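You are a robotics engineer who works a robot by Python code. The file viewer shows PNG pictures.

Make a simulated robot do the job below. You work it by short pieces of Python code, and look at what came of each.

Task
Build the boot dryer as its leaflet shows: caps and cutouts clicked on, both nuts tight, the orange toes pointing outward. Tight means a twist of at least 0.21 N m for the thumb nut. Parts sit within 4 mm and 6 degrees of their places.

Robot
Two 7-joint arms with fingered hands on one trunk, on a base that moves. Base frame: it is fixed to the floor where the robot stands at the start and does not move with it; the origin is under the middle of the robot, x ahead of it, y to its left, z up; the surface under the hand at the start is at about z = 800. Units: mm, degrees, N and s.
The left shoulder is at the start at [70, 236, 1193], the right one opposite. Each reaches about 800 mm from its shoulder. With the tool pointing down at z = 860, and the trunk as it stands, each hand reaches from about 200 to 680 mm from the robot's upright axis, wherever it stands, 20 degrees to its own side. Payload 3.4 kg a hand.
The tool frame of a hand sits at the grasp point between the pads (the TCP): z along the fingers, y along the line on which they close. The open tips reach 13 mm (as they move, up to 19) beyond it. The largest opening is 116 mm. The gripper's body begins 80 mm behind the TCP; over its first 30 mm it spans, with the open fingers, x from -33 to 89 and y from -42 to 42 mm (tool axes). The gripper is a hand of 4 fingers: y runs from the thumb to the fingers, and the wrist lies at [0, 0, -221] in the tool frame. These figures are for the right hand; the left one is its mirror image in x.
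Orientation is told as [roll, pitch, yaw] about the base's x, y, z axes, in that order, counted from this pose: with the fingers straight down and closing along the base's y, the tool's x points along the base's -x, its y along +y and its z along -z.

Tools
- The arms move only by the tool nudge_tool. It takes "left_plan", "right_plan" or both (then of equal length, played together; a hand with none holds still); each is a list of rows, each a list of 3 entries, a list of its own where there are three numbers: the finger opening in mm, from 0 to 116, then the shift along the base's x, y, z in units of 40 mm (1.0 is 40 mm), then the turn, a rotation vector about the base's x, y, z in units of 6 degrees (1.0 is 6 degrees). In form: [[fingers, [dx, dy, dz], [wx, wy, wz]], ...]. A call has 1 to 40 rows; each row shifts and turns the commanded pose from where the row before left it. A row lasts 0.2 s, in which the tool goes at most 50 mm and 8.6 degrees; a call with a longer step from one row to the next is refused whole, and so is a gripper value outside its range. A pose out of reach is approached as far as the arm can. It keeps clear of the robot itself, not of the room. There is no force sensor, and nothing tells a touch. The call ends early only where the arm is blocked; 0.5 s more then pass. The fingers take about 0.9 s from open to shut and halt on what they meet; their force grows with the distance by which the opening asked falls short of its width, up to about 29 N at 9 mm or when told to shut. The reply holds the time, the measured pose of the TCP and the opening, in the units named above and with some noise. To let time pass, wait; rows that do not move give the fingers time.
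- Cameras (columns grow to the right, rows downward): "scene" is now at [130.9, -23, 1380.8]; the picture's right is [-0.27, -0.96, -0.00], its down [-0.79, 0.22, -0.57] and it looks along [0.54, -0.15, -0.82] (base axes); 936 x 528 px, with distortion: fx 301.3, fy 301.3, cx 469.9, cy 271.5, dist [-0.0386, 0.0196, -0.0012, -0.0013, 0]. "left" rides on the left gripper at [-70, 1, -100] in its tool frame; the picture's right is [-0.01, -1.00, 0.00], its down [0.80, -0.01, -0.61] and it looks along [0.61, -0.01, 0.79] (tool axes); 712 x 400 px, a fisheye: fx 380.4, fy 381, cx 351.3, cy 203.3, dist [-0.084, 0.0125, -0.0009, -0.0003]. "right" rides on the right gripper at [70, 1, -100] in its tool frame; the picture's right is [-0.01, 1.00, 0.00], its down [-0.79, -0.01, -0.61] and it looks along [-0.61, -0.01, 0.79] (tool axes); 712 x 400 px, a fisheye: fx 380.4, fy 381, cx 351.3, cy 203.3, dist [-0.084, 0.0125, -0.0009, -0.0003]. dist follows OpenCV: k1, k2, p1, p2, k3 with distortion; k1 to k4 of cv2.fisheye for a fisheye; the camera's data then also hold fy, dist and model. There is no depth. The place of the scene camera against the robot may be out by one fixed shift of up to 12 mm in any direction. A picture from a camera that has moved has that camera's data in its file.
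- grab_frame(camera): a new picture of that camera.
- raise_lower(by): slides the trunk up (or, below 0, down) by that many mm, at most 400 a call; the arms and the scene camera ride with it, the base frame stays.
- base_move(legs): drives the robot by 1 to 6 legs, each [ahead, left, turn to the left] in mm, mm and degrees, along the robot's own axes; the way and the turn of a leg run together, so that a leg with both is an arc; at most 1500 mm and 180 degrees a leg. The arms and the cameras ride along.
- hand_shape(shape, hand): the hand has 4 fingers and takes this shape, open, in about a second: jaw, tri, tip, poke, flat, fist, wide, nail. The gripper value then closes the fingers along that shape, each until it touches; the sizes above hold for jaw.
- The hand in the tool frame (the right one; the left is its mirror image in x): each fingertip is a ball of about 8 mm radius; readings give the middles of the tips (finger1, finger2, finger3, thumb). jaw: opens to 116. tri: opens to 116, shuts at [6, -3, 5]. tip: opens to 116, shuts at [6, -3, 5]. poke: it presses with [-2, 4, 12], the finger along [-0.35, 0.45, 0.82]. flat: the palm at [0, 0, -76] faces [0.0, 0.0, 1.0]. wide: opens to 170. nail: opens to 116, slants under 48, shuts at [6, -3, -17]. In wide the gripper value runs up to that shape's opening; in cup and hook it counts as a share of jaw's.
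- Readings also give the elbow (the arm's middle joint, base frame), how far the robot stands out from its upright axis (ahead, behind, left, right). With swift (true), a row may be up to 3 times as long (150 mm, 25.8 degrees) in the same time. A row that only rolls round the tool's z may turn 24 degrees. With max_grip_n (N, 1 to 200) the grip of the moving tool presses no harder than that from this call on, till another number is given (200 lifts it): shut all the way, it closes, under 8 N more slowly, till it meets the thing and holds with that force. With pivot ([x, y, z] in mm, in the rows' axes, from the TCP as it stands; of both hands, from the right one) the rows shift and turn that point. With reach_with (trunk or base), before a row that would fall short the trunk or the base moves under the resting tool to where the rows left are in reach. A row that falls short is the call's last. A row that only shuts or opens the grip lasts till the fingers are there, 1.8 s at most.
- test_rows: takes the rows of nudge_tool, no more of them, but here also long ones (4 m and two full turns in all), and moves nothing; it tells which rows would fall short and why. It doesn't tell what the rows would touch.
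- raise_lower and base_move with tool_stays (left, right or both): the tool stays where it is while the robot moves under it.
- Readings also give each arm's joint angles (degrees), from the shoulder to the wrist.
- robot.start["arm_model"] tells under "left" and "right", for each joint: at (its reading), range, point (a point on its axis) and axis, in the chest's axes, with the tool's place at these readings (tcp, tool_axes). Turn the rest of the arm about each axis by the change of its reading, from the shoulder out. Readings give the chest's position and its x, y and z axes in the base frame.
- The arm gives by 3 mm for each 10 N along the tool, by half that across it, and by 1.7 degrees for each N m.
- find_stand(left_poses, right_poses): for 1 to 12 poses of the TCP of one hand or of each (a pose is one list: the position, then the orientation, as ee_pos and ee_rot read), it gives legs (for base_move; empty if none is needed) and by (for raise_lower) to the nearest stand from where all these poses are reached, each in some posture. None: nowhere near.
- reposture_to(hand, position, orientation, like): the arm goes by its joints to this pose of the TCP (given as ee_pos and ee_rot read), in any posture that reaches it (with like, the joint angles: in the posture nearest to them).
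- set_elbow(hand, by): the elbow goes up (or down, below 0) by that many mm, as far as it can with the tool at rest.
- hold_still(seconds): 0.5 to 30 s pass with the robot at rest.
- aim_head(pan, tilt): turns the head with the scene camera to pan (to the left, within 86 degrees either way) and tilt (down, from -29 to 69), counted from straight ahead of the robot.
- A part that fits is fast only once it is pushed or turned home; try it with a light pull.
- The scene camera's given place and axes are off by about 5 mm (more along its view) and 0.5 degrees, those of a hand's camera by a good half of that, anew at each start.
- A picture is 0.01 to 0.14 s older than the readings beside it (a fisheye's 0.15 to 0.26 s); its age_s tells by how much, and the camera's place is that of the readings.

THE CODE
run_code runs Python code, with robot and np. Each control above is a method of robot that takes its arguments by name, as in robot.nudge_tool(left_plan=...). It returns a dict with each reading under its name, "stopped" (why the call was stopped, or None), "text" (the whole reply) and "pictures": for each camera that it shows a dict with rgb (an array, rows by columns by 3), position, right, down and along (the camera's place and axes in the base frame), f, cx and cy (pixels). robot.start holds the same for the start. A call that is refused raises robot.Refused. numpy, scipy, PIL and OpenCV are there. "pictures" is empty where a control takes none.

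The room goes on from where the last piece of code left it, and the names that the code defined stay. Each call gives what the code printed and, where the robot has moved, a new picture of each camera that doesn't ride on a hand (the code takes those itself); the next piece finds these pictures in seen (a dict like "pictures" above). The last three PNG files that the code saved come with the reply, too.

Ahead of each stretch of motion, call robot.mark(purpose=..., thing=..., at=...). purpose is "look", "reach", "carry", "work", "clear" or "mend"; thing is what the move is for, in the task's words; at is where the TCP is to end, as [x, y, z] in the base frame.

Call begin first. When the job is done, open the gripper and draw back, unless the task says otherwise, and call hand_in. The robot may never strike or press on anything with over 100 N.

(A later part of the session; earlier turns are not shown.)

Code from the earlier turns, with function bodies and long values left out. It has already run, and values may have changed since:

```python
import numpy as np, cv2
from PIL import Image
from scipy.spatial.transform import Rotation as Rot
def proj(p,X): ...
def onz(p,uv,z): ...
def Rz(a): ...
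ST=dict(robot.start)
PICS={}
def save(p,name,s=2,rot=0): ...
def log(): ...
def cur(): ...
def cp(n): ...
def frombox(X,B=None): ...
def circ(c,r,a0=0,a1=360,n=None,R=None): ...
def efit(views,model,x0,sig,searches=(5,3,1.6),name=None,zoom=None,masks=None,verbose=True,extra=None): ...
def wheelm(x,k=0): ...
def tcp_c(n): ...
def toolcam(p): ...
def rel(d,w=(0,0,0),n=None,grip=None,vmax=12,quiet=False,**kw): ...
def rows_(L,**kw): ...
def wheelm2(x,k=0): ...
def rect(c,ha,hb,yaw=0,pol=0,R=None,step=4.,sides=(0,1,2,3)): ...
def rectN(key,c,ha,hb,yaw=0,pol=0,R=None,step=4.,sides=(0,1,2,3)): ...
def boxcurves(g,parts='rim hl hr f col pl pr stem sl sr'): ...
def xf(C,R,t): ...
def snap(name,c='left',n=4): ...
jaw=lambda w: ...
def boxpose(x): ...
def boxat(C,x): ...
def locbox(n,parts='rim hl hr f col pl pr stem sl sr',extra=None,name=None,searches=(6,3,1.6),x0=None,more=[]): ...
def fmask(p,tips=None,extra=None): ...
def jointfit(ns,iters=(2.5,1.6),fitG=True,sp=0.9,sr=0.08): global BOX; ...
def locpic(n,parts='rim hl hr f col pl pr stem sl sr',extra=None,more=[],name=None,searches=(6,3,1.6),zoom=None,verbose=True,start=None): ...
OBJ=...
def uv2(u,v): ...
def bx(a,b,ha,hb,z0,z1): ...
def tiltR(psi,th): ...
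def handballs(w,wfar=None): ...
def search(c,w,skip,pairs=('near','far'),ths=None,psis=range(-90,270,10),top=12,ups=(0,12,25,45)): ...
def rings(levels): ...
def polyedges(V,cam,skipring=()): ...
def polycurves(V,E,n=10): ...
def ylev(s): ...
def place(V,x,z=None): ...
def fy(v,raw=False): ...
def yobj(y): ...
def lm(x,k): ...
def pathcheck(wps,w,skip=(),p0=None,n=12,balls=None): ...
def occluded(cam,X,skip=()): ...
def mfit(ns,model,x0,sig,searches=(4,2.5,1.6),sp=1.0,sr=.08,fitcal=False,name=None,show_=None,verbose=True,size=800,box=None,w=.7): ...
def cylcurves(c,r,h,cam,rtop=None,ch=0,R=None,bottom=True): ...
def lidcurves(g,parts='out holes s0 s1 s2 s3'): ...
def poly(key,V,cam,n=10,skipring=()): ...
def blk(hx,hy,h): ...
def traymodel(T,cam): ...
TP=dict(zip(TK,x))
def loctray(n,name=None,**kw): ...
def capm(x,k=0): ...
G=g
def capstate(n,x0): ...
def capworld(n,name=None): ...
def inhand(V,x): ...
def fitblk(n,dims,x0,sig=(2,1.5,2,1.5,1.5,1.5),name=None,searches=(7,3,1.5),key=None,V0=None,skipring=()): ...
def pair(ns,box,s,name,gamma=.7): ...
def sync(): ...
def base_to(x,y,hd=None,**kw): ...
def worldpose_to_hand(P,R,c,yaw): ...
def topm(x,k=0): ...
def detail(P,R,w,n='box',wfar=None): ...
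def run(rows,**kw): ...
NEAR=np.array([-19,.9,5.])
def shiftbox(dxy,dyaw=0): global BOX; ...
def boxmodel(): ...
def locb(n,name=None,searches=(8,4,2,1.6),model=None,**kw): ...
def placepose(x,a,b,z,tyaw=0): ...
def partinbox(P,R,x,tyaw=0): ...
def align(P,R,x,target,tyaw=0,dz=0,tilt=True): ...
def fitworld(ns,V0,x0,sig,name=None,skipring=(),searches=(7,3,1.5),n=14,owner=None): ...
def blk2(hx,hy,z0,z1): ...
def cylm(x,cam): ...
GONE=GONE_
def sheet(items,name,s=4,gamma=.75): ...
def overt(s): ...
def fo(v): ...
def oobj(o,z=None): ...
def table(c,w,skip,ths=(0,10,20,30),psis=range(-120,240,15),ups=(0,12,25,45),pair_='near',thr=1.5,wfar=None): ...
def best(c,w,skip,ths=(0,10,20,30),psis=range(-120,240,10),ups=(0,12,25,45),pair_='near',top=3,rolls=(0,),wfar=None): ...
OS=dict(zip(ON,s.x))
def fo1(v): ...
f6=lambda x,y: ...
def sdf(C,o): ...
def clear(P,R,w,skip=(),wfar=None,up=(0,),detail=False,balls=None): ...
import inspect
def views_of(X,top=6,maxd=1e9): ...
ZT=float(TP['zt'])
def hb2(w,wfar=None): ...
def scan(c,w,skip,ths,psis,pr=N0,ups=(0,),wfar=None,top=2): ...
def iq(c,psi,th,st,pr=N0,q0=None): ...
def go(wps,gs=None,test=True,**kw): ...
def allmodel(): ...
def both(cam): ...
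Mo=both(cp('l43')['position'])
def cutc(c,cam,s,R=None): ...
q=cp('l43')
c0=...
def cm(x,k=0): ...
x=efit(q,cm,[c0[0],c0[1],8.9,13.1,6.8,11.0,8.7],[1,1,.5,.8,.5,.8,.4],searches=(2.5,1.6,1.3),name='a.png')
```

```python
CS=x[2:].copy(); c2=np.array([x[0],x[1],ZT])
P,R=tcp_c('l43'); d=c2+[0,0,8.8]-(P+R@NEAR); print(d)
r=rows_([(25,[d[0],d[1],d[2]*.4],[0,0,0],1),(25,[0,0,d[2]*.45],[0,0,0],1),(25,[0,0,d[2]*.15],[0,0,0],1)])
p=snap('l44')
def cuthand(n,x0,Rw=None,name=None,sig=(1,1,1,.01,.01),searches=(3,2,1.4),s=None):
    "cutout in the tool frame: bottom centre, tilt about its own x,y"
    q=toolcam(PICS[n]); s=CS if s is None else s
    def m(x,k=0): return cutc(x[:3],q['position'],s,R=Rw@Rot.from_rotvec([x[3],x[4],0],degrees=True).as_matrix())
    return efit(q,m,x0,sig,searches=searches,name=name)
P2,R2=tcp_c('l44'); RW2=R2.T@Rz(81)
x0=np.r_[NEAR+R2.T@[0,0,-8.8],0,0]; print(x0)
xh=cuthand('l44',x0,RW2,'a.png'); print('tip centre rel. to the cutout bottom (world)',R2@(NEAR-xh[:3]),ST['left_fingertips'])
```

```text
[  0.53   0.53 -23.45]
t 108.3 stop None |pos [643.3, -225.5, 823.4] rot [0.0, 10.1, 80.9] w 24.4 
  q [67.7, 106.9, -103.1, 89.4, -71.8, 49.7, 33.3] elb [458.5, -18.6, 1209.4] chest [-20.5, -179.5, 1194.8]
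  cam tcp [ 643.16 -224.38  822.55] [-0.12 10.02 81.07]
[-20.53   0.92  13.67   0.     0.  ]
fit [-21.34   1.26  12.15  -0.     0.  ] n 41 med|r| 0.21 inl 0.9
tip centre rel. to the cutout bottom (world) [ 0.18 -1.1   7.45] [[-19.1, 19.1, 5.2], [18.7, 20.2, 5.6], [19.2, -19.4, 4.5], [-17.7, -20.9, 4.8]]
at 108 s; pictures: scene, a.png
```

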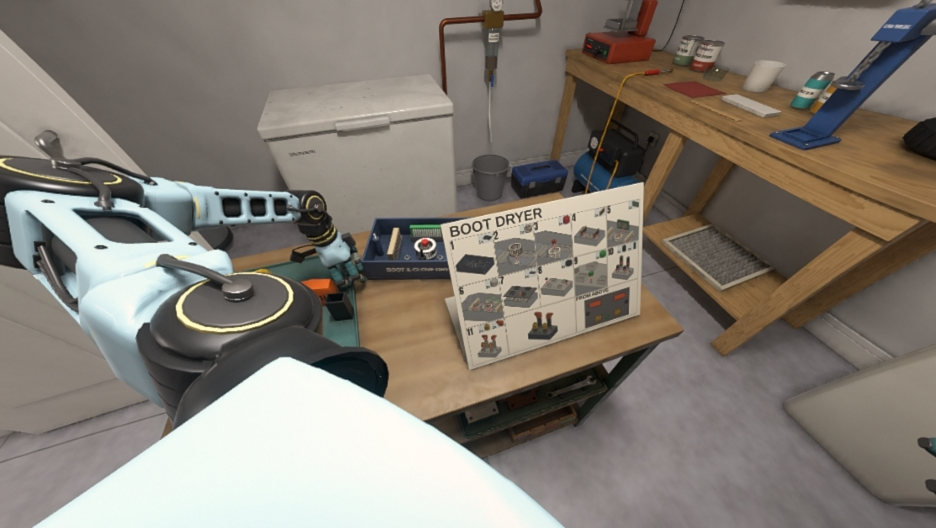

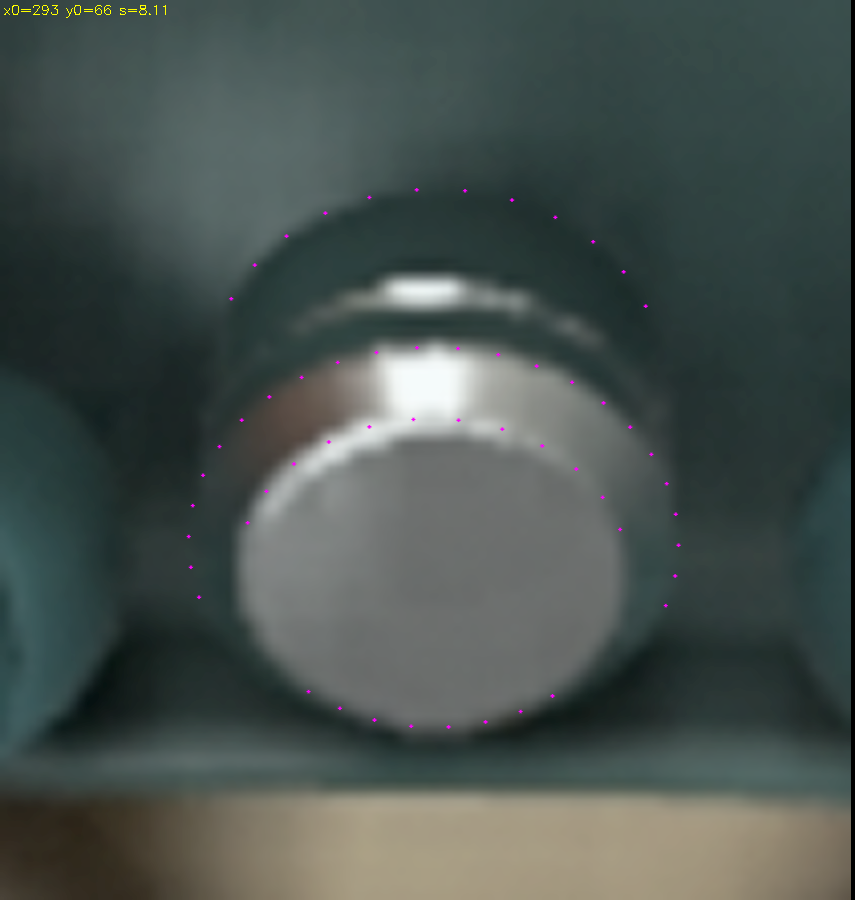

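```python
r=rows_([(11,[0,0,0],[0,0,0],1)],max_grip_n=6)
r=rows_([(2,[0,0,0],[0,0,0],1)],max_grip_n=22)
print(ST['left_fingertips'])
p=snap('l45')
xh=cuthand('l45',x0,RW2,'a.png',sig=(1,1,1,.01,.01)); print(R2@(NEAR-xh[:3]))
xh2=cuthand('l45',xh,RW2,'b.png',sig=(1,1,1,3,3)); print(R2@(NEAR-xh2[:3]))
save(p,'c.png',2)
```

```text
t 109.2 stop None |pos [643.2, -225.6, 823.0] rot [0.1, 10.1, 80.9] w 14.5 
  q [67.7, 106.8, -103.1, 89.4, -71.9, 49.7, 33.4] elb [458.5, -18.6, 1209.4] chest [-20.4, -179.5, 1194.7]
  cam tcp [ 643.04 -224.49  822.16] [-0.07  9.95 81.09]
t 109.8 stop None |pos [643.3, -225.7, 822.9] rot [0.0, 10.1, 80.9] w 13.5 
  q [67.7, 106.9, -103.2, 89.4, -71.8, 49.6, 33.3] elb [458.5, -18.6, 1209.4] chest [-20.3, -179.5, 1194.7]
  cam tcp [ 643.17 -224.5   822.16] [-0.1  10.02 81.07]
[[-19.2, 14.7, 3.4], [19.0, 4.1, 1.3], [18.7, -6.0, 1.1], [-17.8, -11.3, 2.5]]
fit [-20.82   1.37  13.33   0.     0.  ] n 24 med|r| 0.22 inl 0.71
[ 0.4  -0.41  8.53]
fit [-22.24   1.29  10.6   -2.06   1.66] n 38 med|r| 0.2 inl 0.95
[ 0.03 -2.25  6.08]
at 110 s; pictures: scene, a.png, b.png, c.png
```

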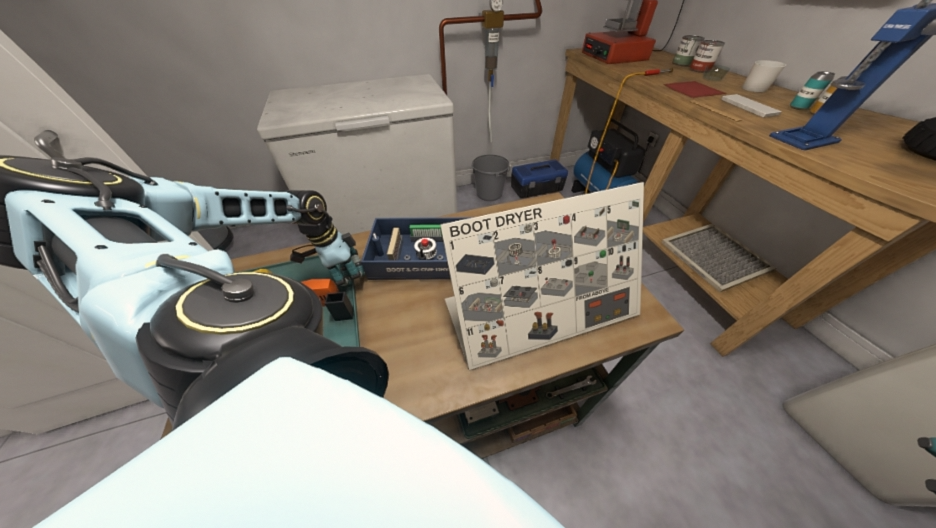

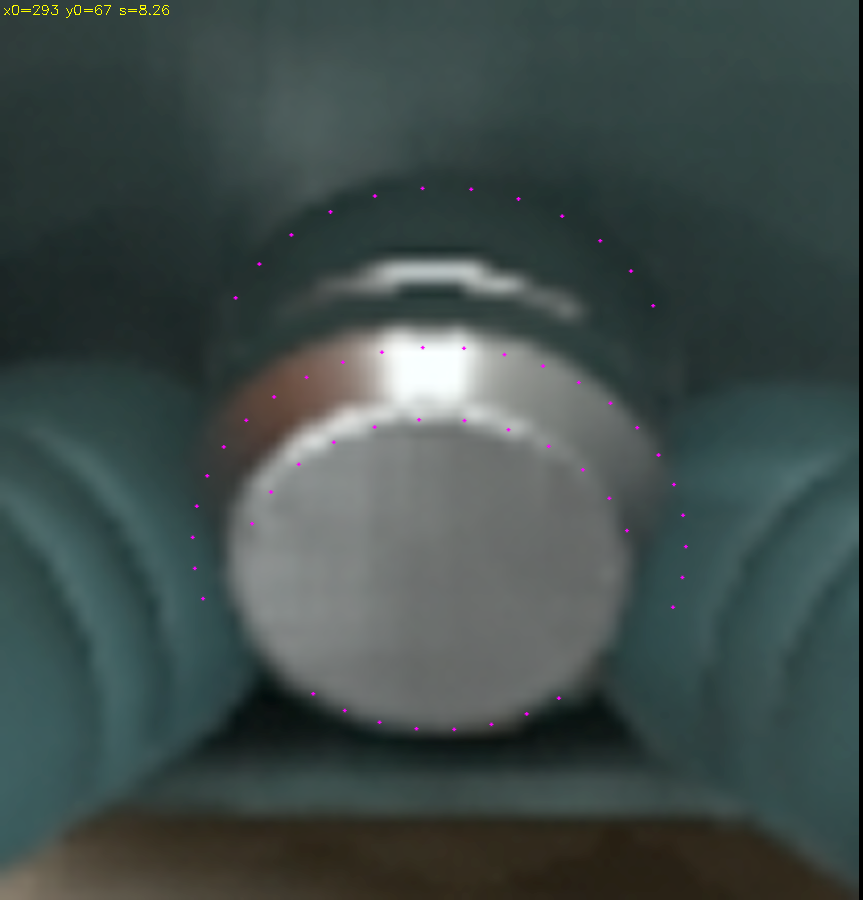

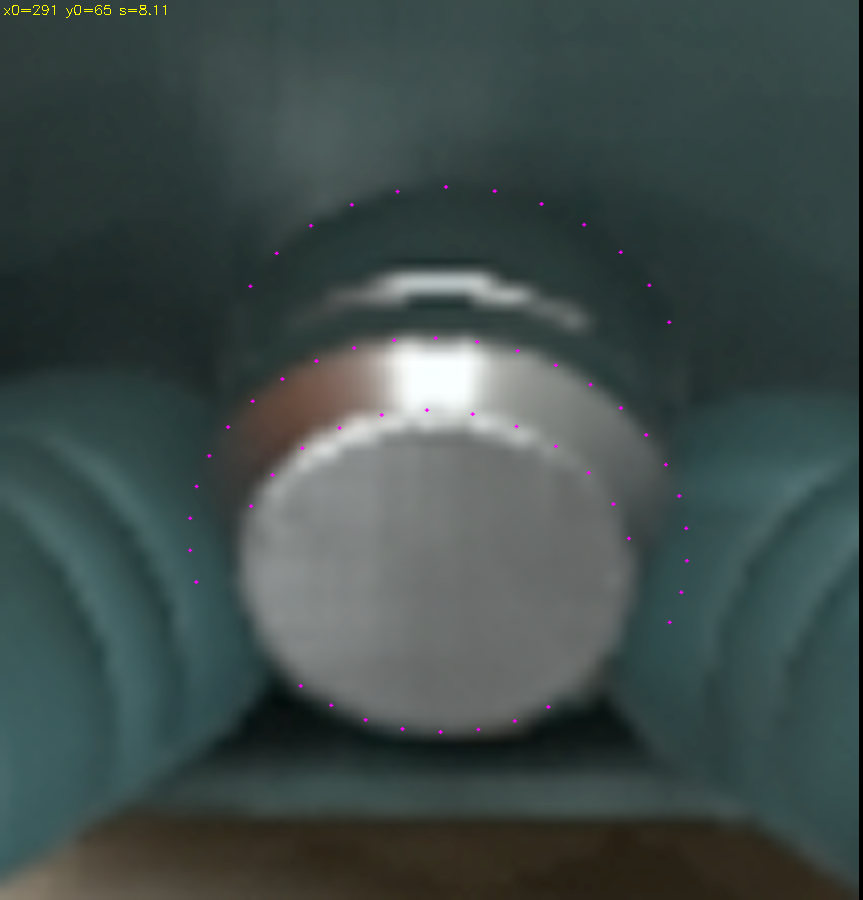

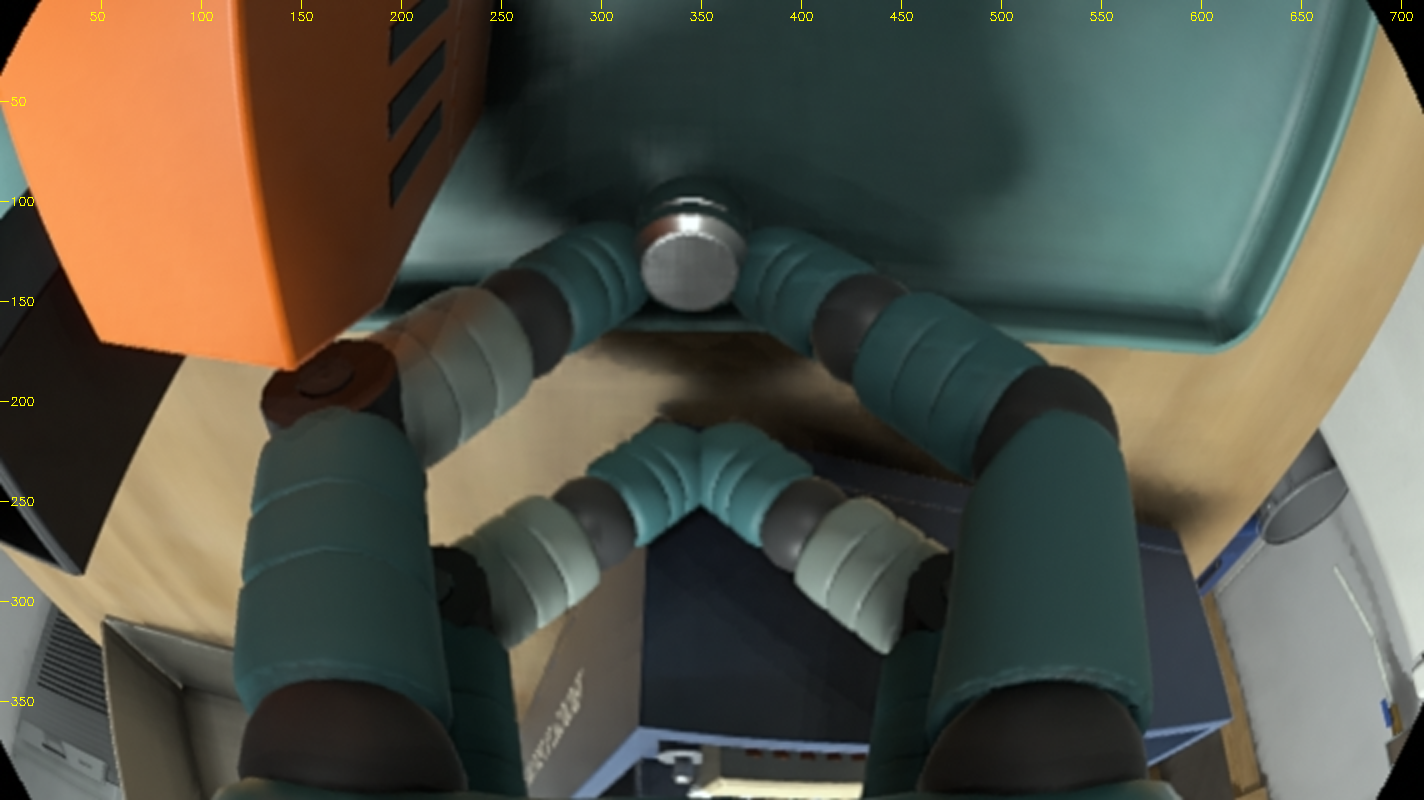

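```python
xh=np.array([-21.6,1.3,11.6,0,0]); OBJ.pop('cut2',None)
Rp=tiltR(112,10); Pp=frombox([-44.9,41.8,858.5])-Rp@xh[:3]; P0,R0_=cur()
wps=[(P0+[0,2,62],None),(np.array([638,-270,925]),tiltR(92,10)),(Pp+[0,0,45],Rp),(Pp,Rp)]
B=np.vstack([hb2(14,2),[[*(xh[:3]+[0,0,-6]),10]]])
print(Pp,pathcheck(wps[:1],14,skip=('floor','rim'),balls=B),pathcheck(wps[1:3],14,p0=(wps[0][0],R0_),balls=B),pathcheck(wps[3:],14,p0=wps[2],balls=hb2(14,2)))
robot.mark(purpose='carry',thing='cutout',at=[float(v) for v in Pp-[0,0,14.7]])
r=go(wps,vmax=32)
p=snap('l46'); save(p,'a.png',2); print(ST['left_fingertips'])
```

```text
[ 625.57 -379.09  873.67] ([('box', 1.7), ('o2', 7.2), ('s1', 37.1)], array([ 643., -224.,  828.])) ([('box', 9.7), ('o2', 28.4), ('rim', 55.0)], array([ 643., -227.,  888.])) ([('box', 9.5), ('wheel', 10.2), ('H1', 11.9)], array([ 626., -379.,  874.]))
t 112.4 stop None |pos [625.0, -382.5, 873.0] rot [-0.1, 9.9, 111.5] w 0.1 
  q [64.2, 91.2, -82.9, 92.7, -91.0, 61.3, 92.6] elb [488.4, -82.7, 1187.5] chest [-19.7, -180.4, 1195.6]
  rows 10 cam tcp [ 625.21 -380.39  873.56] [ -0.13   9.95 111.61]
  err [-0.36 -1.3  -0.12] q [64.2, 91.2, -82.9, 92.7, -91.0, 61.3, 92.6] elbow [488.4, -82.7, 1187.5]
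[[-19.1, 5.2, 3.6], [18.8, 4.7, 3.0], [18.8, -5.2, 4.4], [-18.3, -4.9, 4.3]]
at 112 s; pictures: scene, a.png
```

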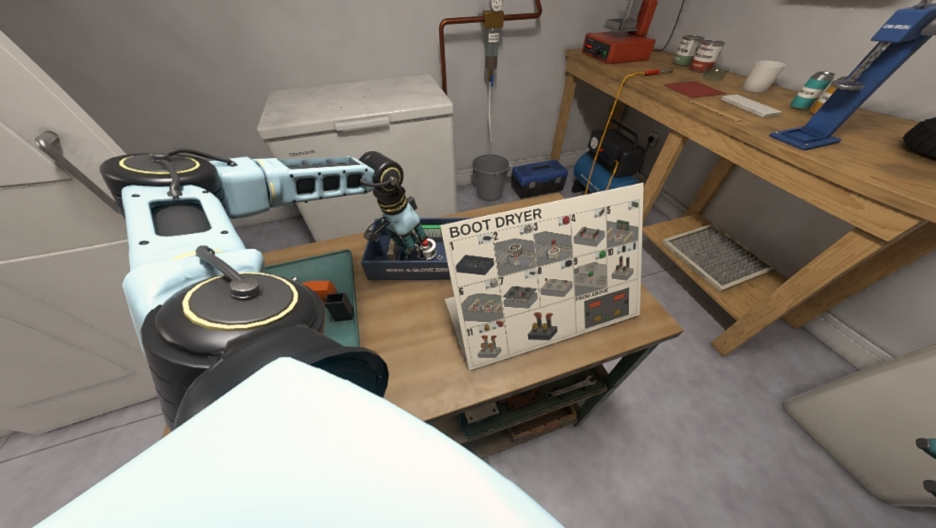

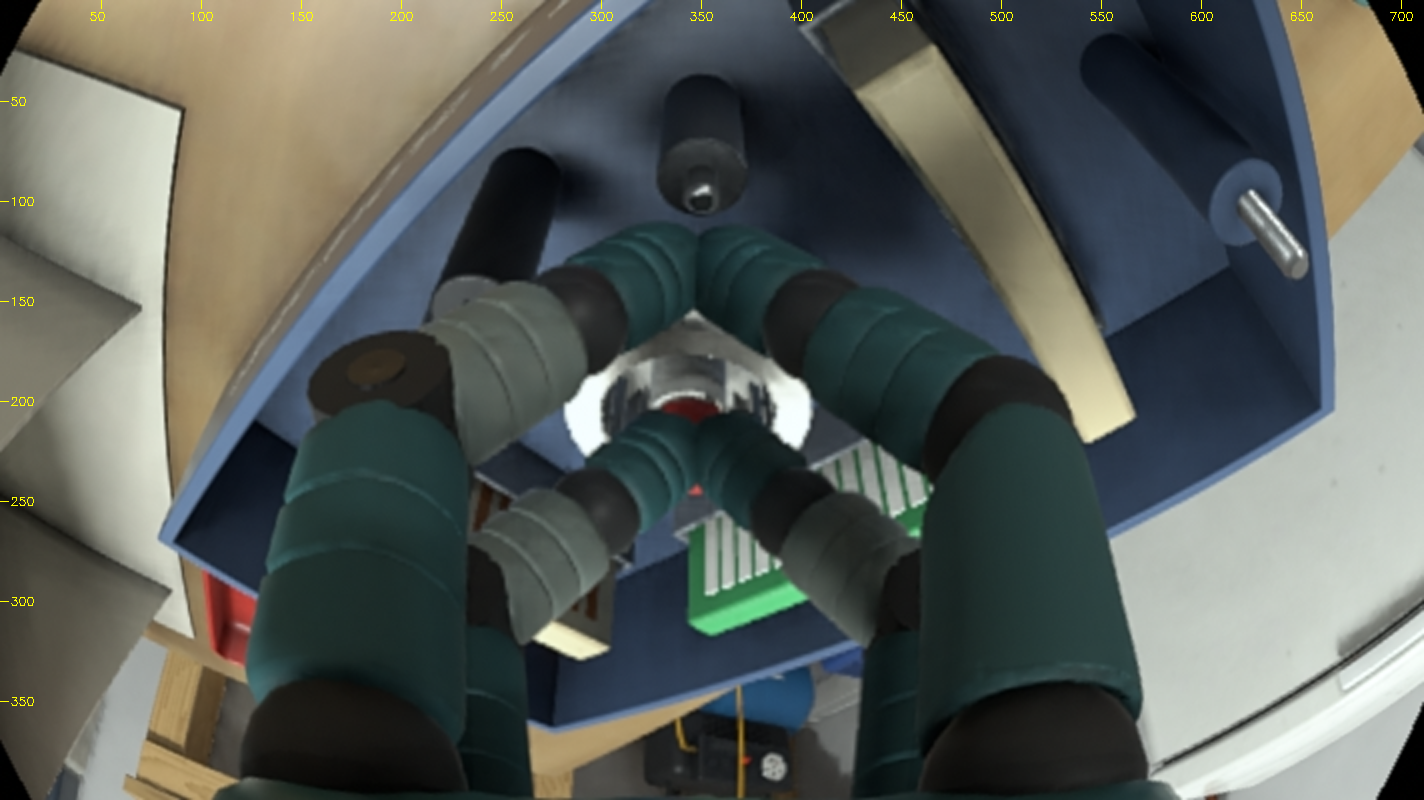

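```python
p=snap('s46','scene',n=6); 
sheet([('s46',(240,200,470,380))],'a.png',s=8)
sheet([('s42',(240,200,470,380))],'b.png',s=8)
im=PICS['l46']['rgb']; Image.fromarray((255*(cv2.resize(im,None,fx=2.6,fy=2.6,interpolation=cv2.INTER_CUBIC)/255.)**.55).astype(np.uint8)).save('c.png')
print(proj(cp('s46'),np.array([[644.2,-205,815]])))
```

```text
a.png [   0 1840]
b.png [   0 1840]
[[346.36 279.08]]
at 112 s; pictures: a.png, b.png, c.png
```

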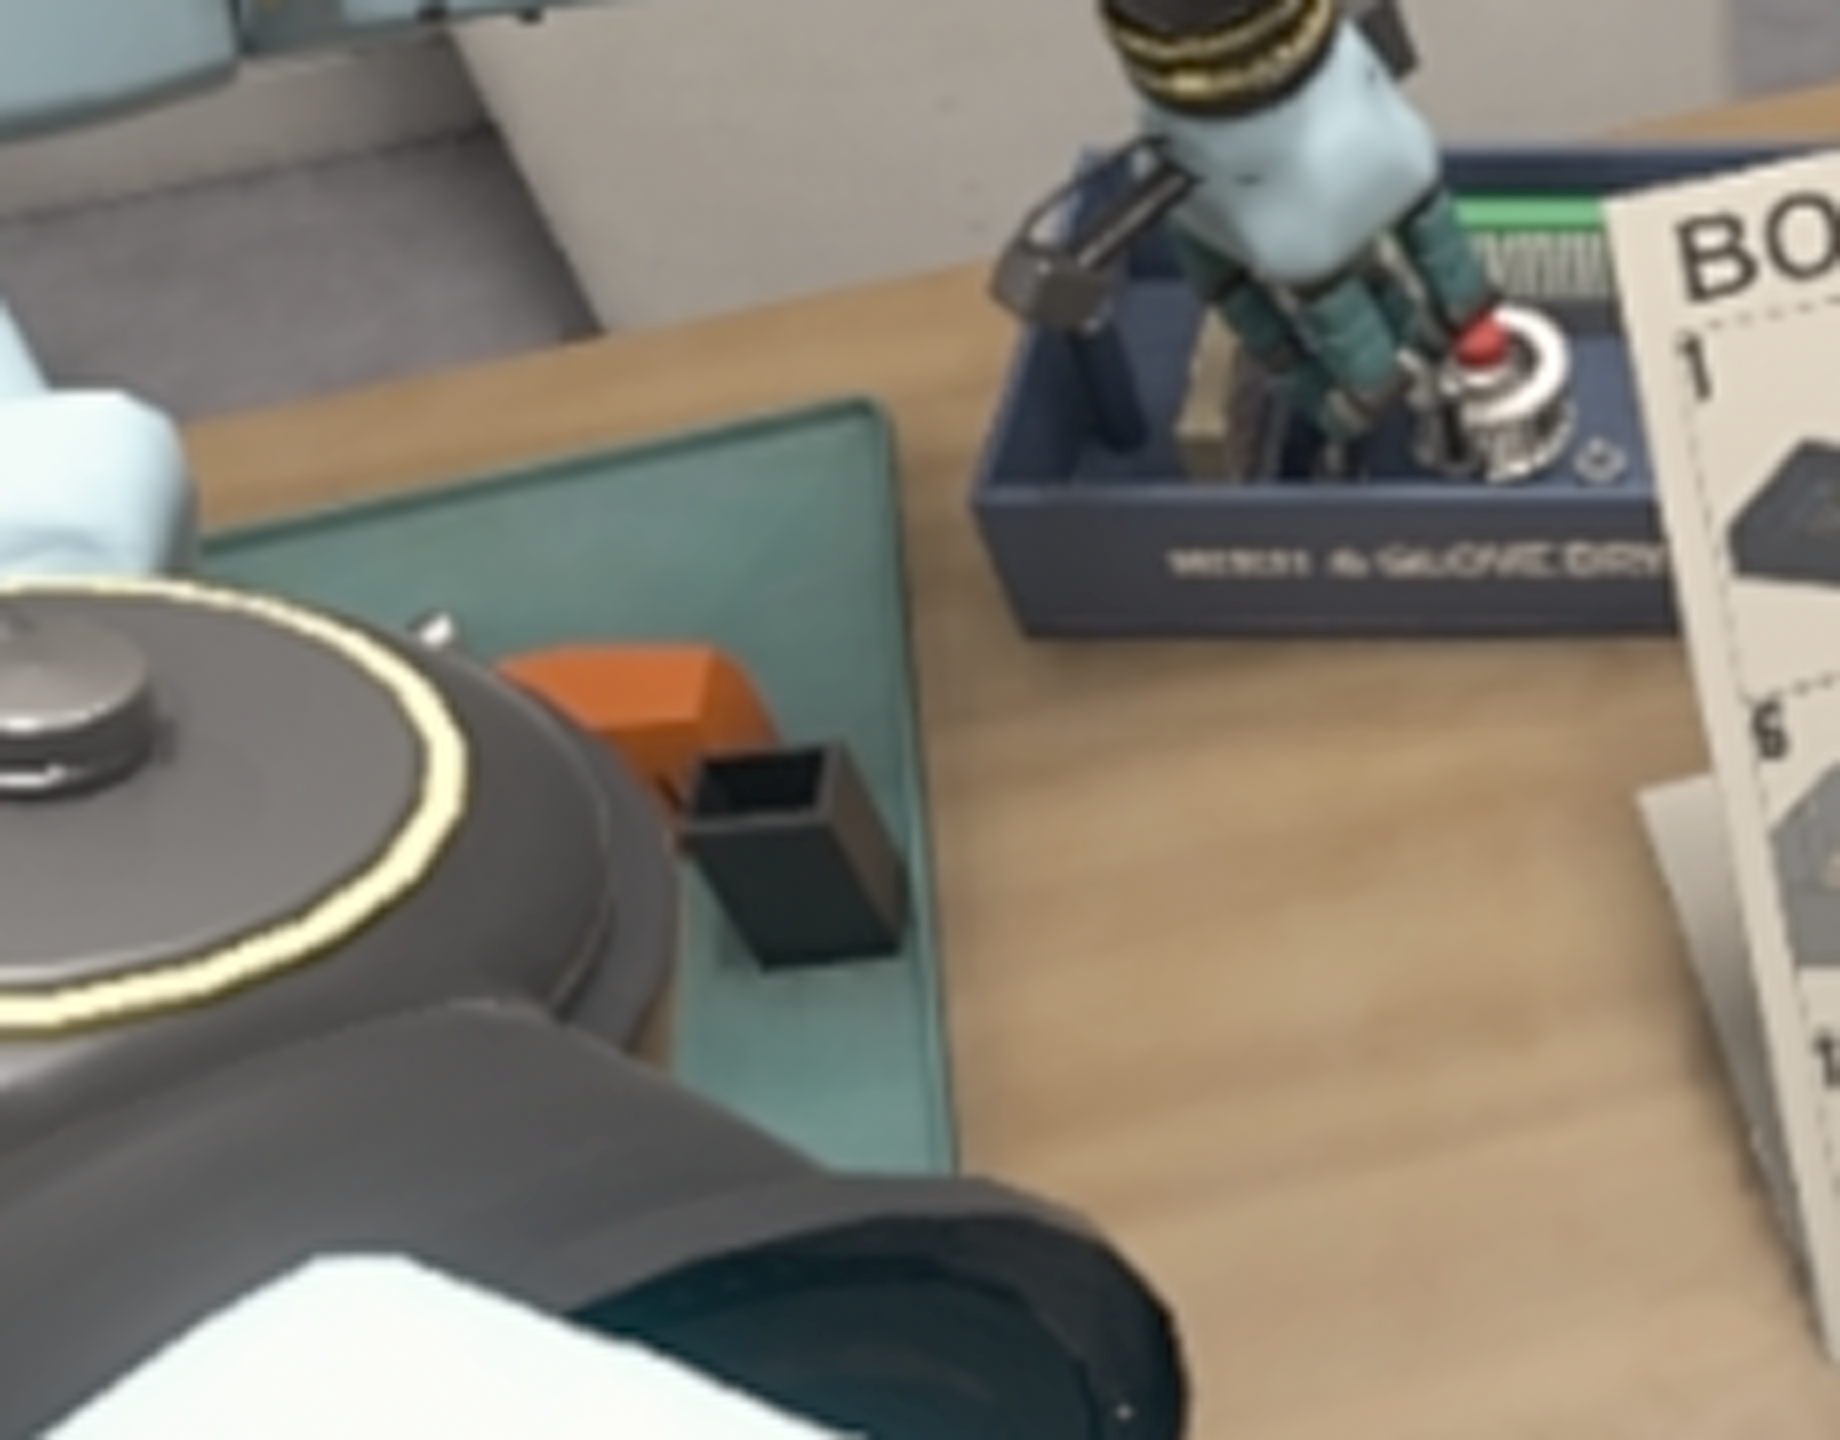

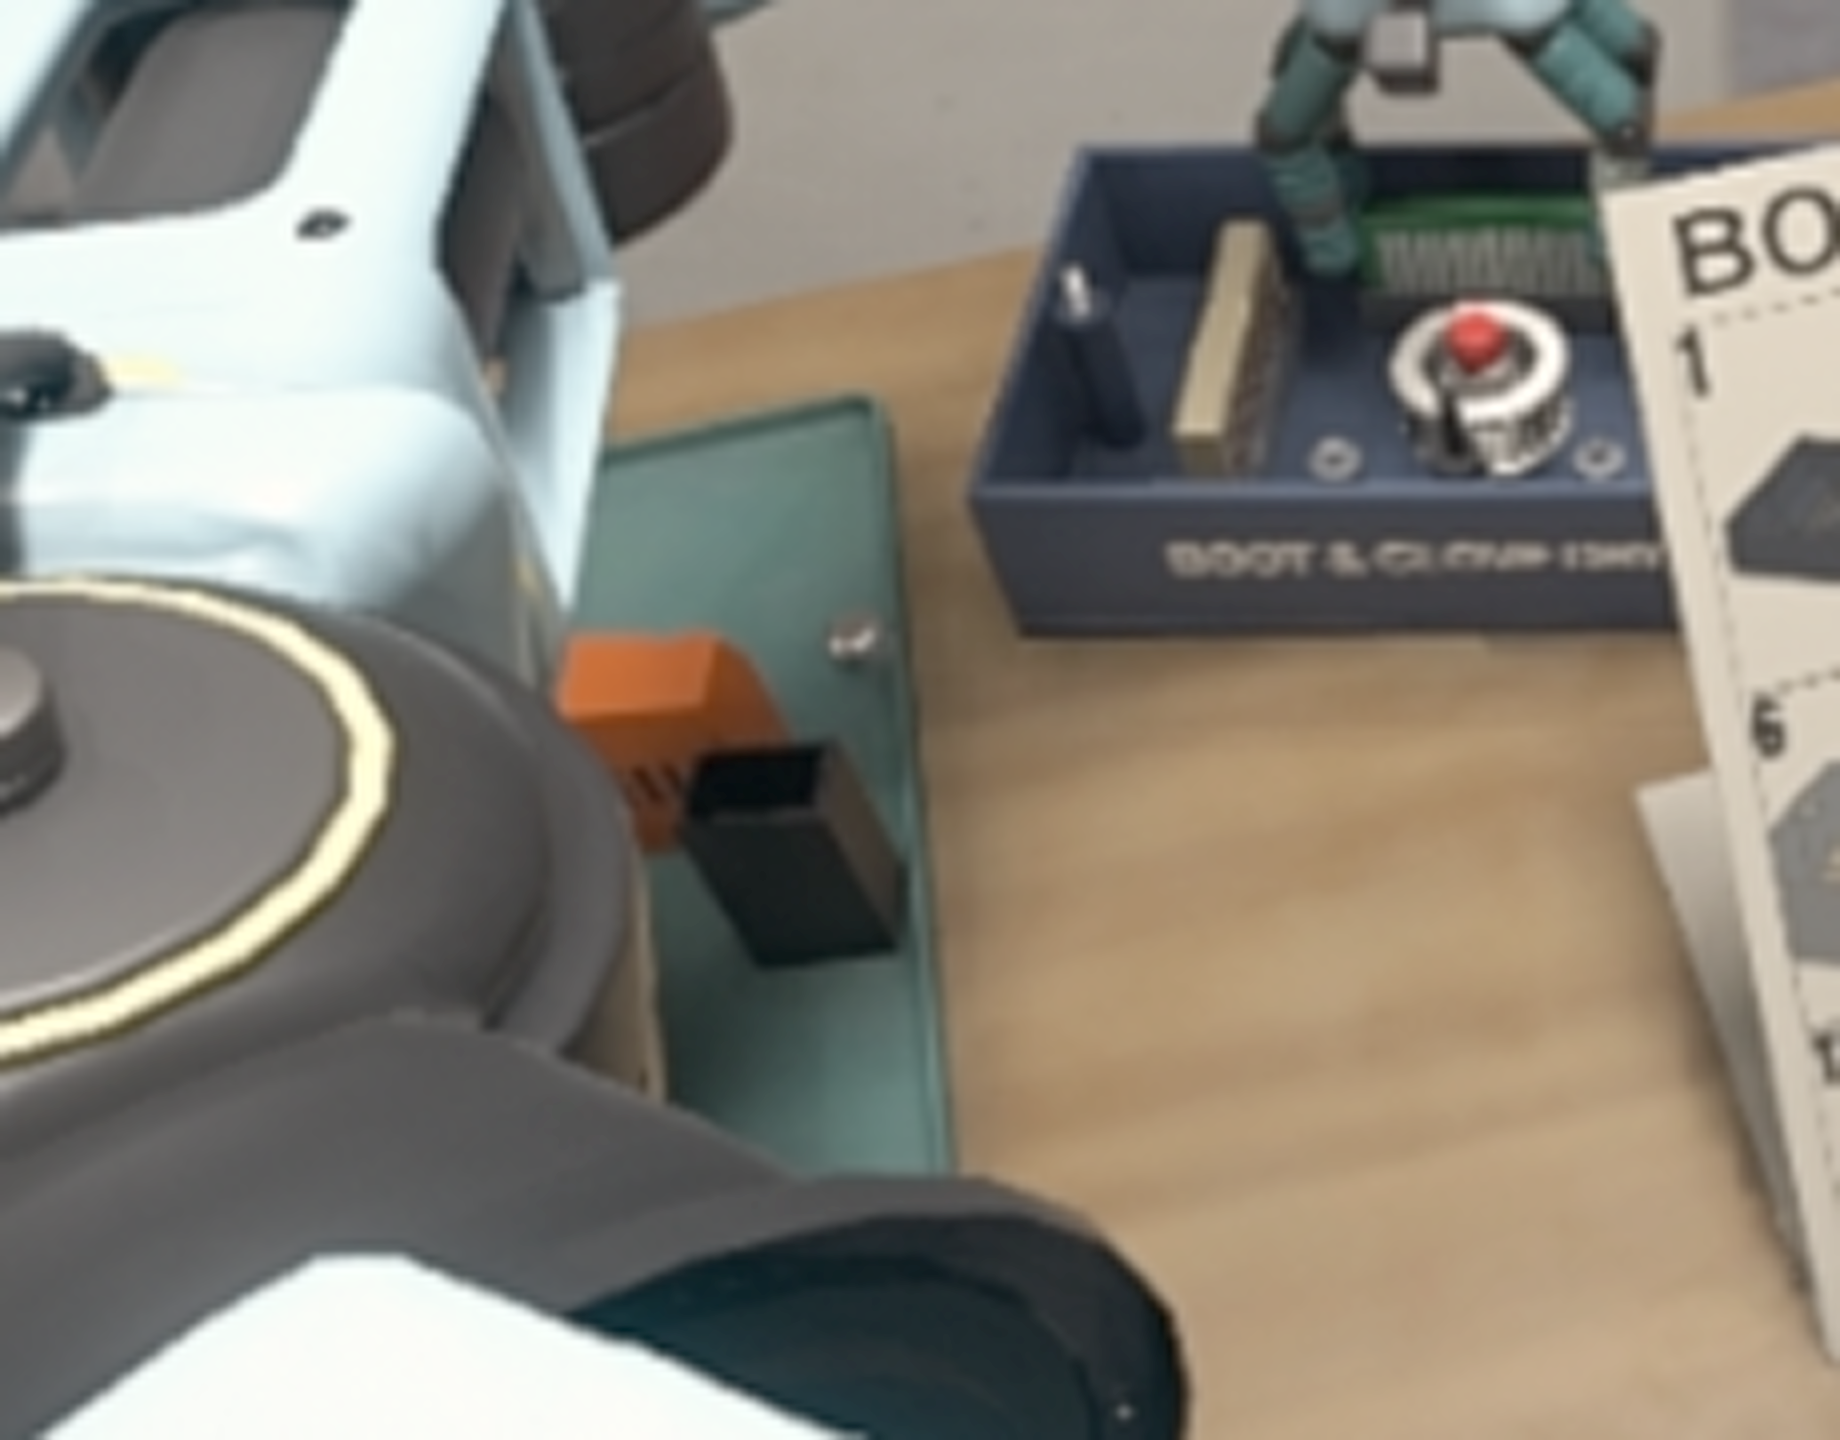

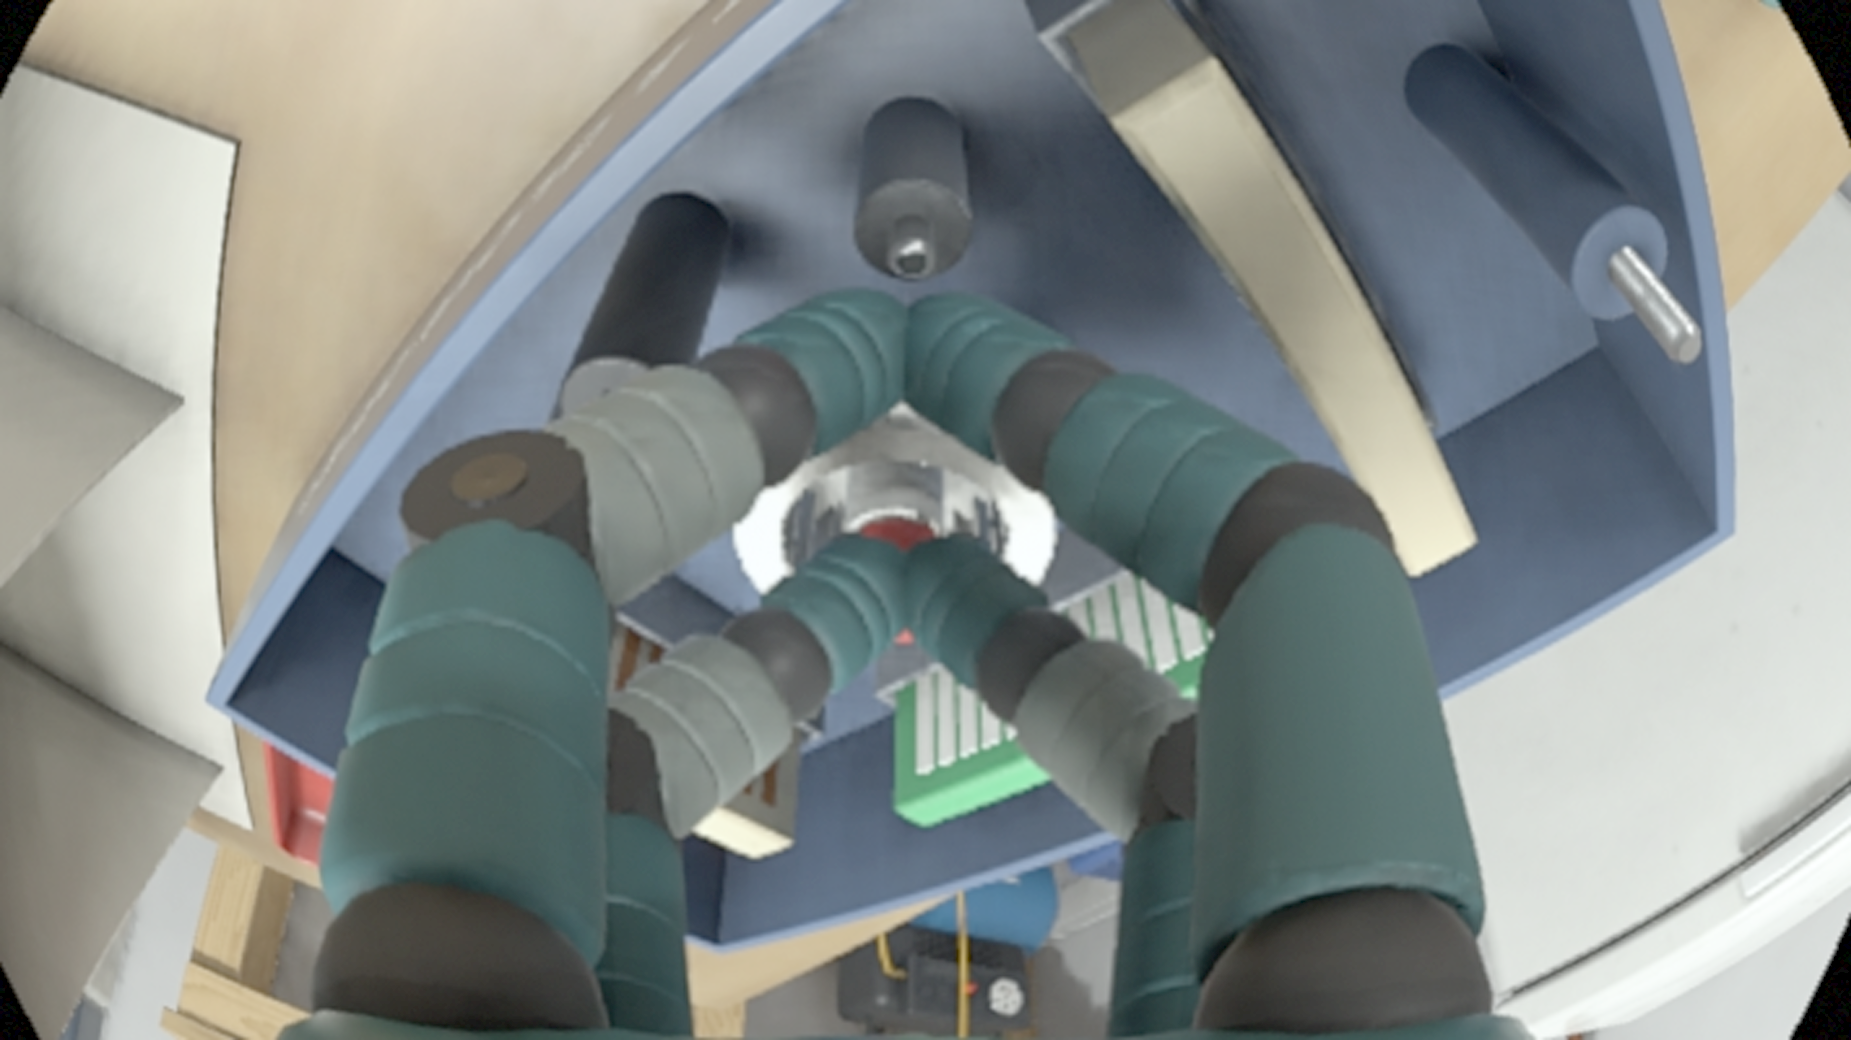

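```python
q=cp('s46'); print(onz(q,np.array([294.0,278.5]),ZT+8), onz(cp('s42'),np.array([346.2,279.3]),ZT+10))
sheet([('s46',(275,260,345,315)),('s42',(275,260,345,315))],'a.png',s=13)
for n in ('l43','l44','l45'):
    D=overt(OS); V=place(np.array(list(D.values())),(607.8,-152.0,71.2)); U=proj(cp(n),V); im=PICS[n]['rgb'][:220,:300].copy(); im=cv2.resize(im,None,fx=2,fy=2)
    for u in U: cv2.circle(im,tuple(((u+.5)*2).astype(int)),3,(0,0,255),-1)
    globals()['im'+n]=im
Image.fromarray(np.hstack([iml43,iml44,iml45])).save('b.png')
```

```text
[708.88 -85.85 814.89] [ 640.13 -205.24  816.89]
a.png [   0  910 1820]
at 112 s; pictures: a.png, b.png
```

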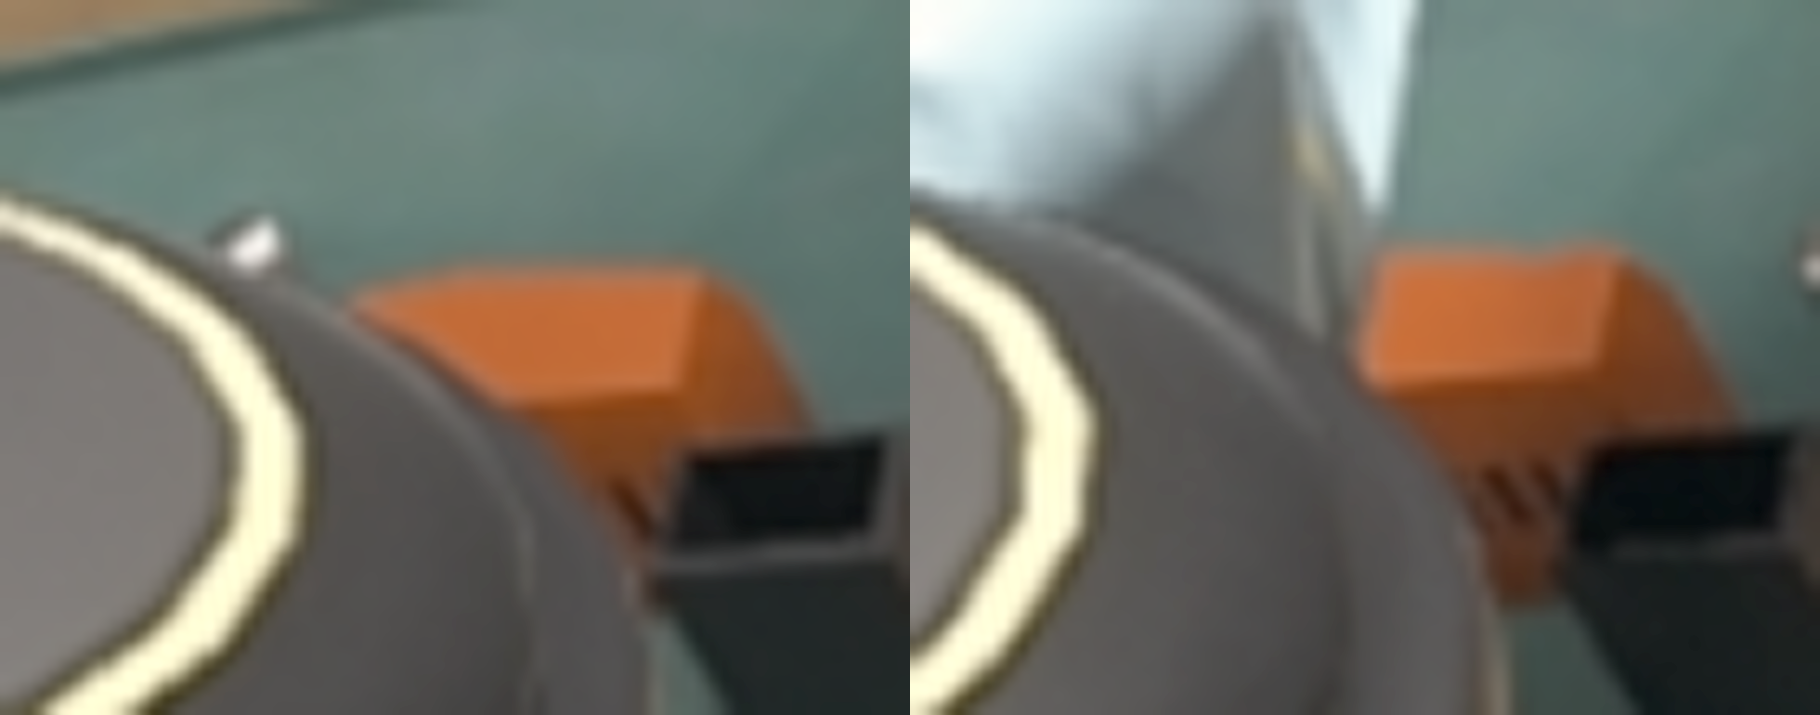

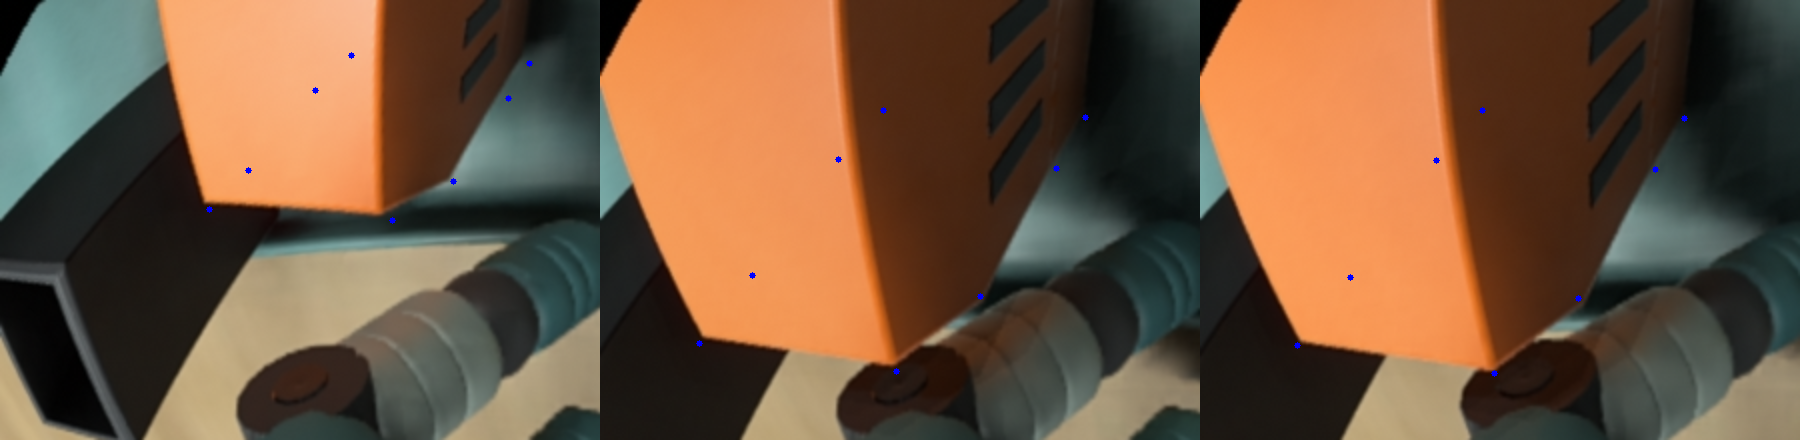

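```python
P0,R0_=cur(); OBJ['o2']=oobj((604,-151,71.2))
wps=[(P0+[0,0,45],None),(np.array([690,-230,925]),tiltR(106,3)),(np.array([718,-112,880]),tiltR(100,0))]
print(pathcheck(wps,28))
robot.mark(purpose='mend',thing='cutout',at=[718,-112,880])
r=go(wps,gs=[(2,28)],vmax=40,max_grip_n=200)
p=snap('l47'); save(p,'a.png',2)
```

```text
([('box', 9.7), ('H1', 10.9), ('wheel', 17.2)], array([ 625., -380.,  878.]))
t 114.9 stop None |pos [718.7, -111.1, 880.8] rot [0.4, 0.0, 100.1] w 27.7 
  q [70.3, 108.9, -98.4, 70.0, -73.5, 67.4, 36.4] elb [453.4, -8.5, 1212.4] chest [-19.3, -179.8, 1195.4]
  rows 10 cam tcp [ 719.52 -109.77  882.13] [  0.37   0.02 100.01]
  err [1.52 2.23 2.13] q [70.3, 108.9, -98.4, 70.0, -73.5, 67.4, 36.4] elbow [453.4, -8.5, 1212.4]
at 115 s; pictures: scene, a.png
```

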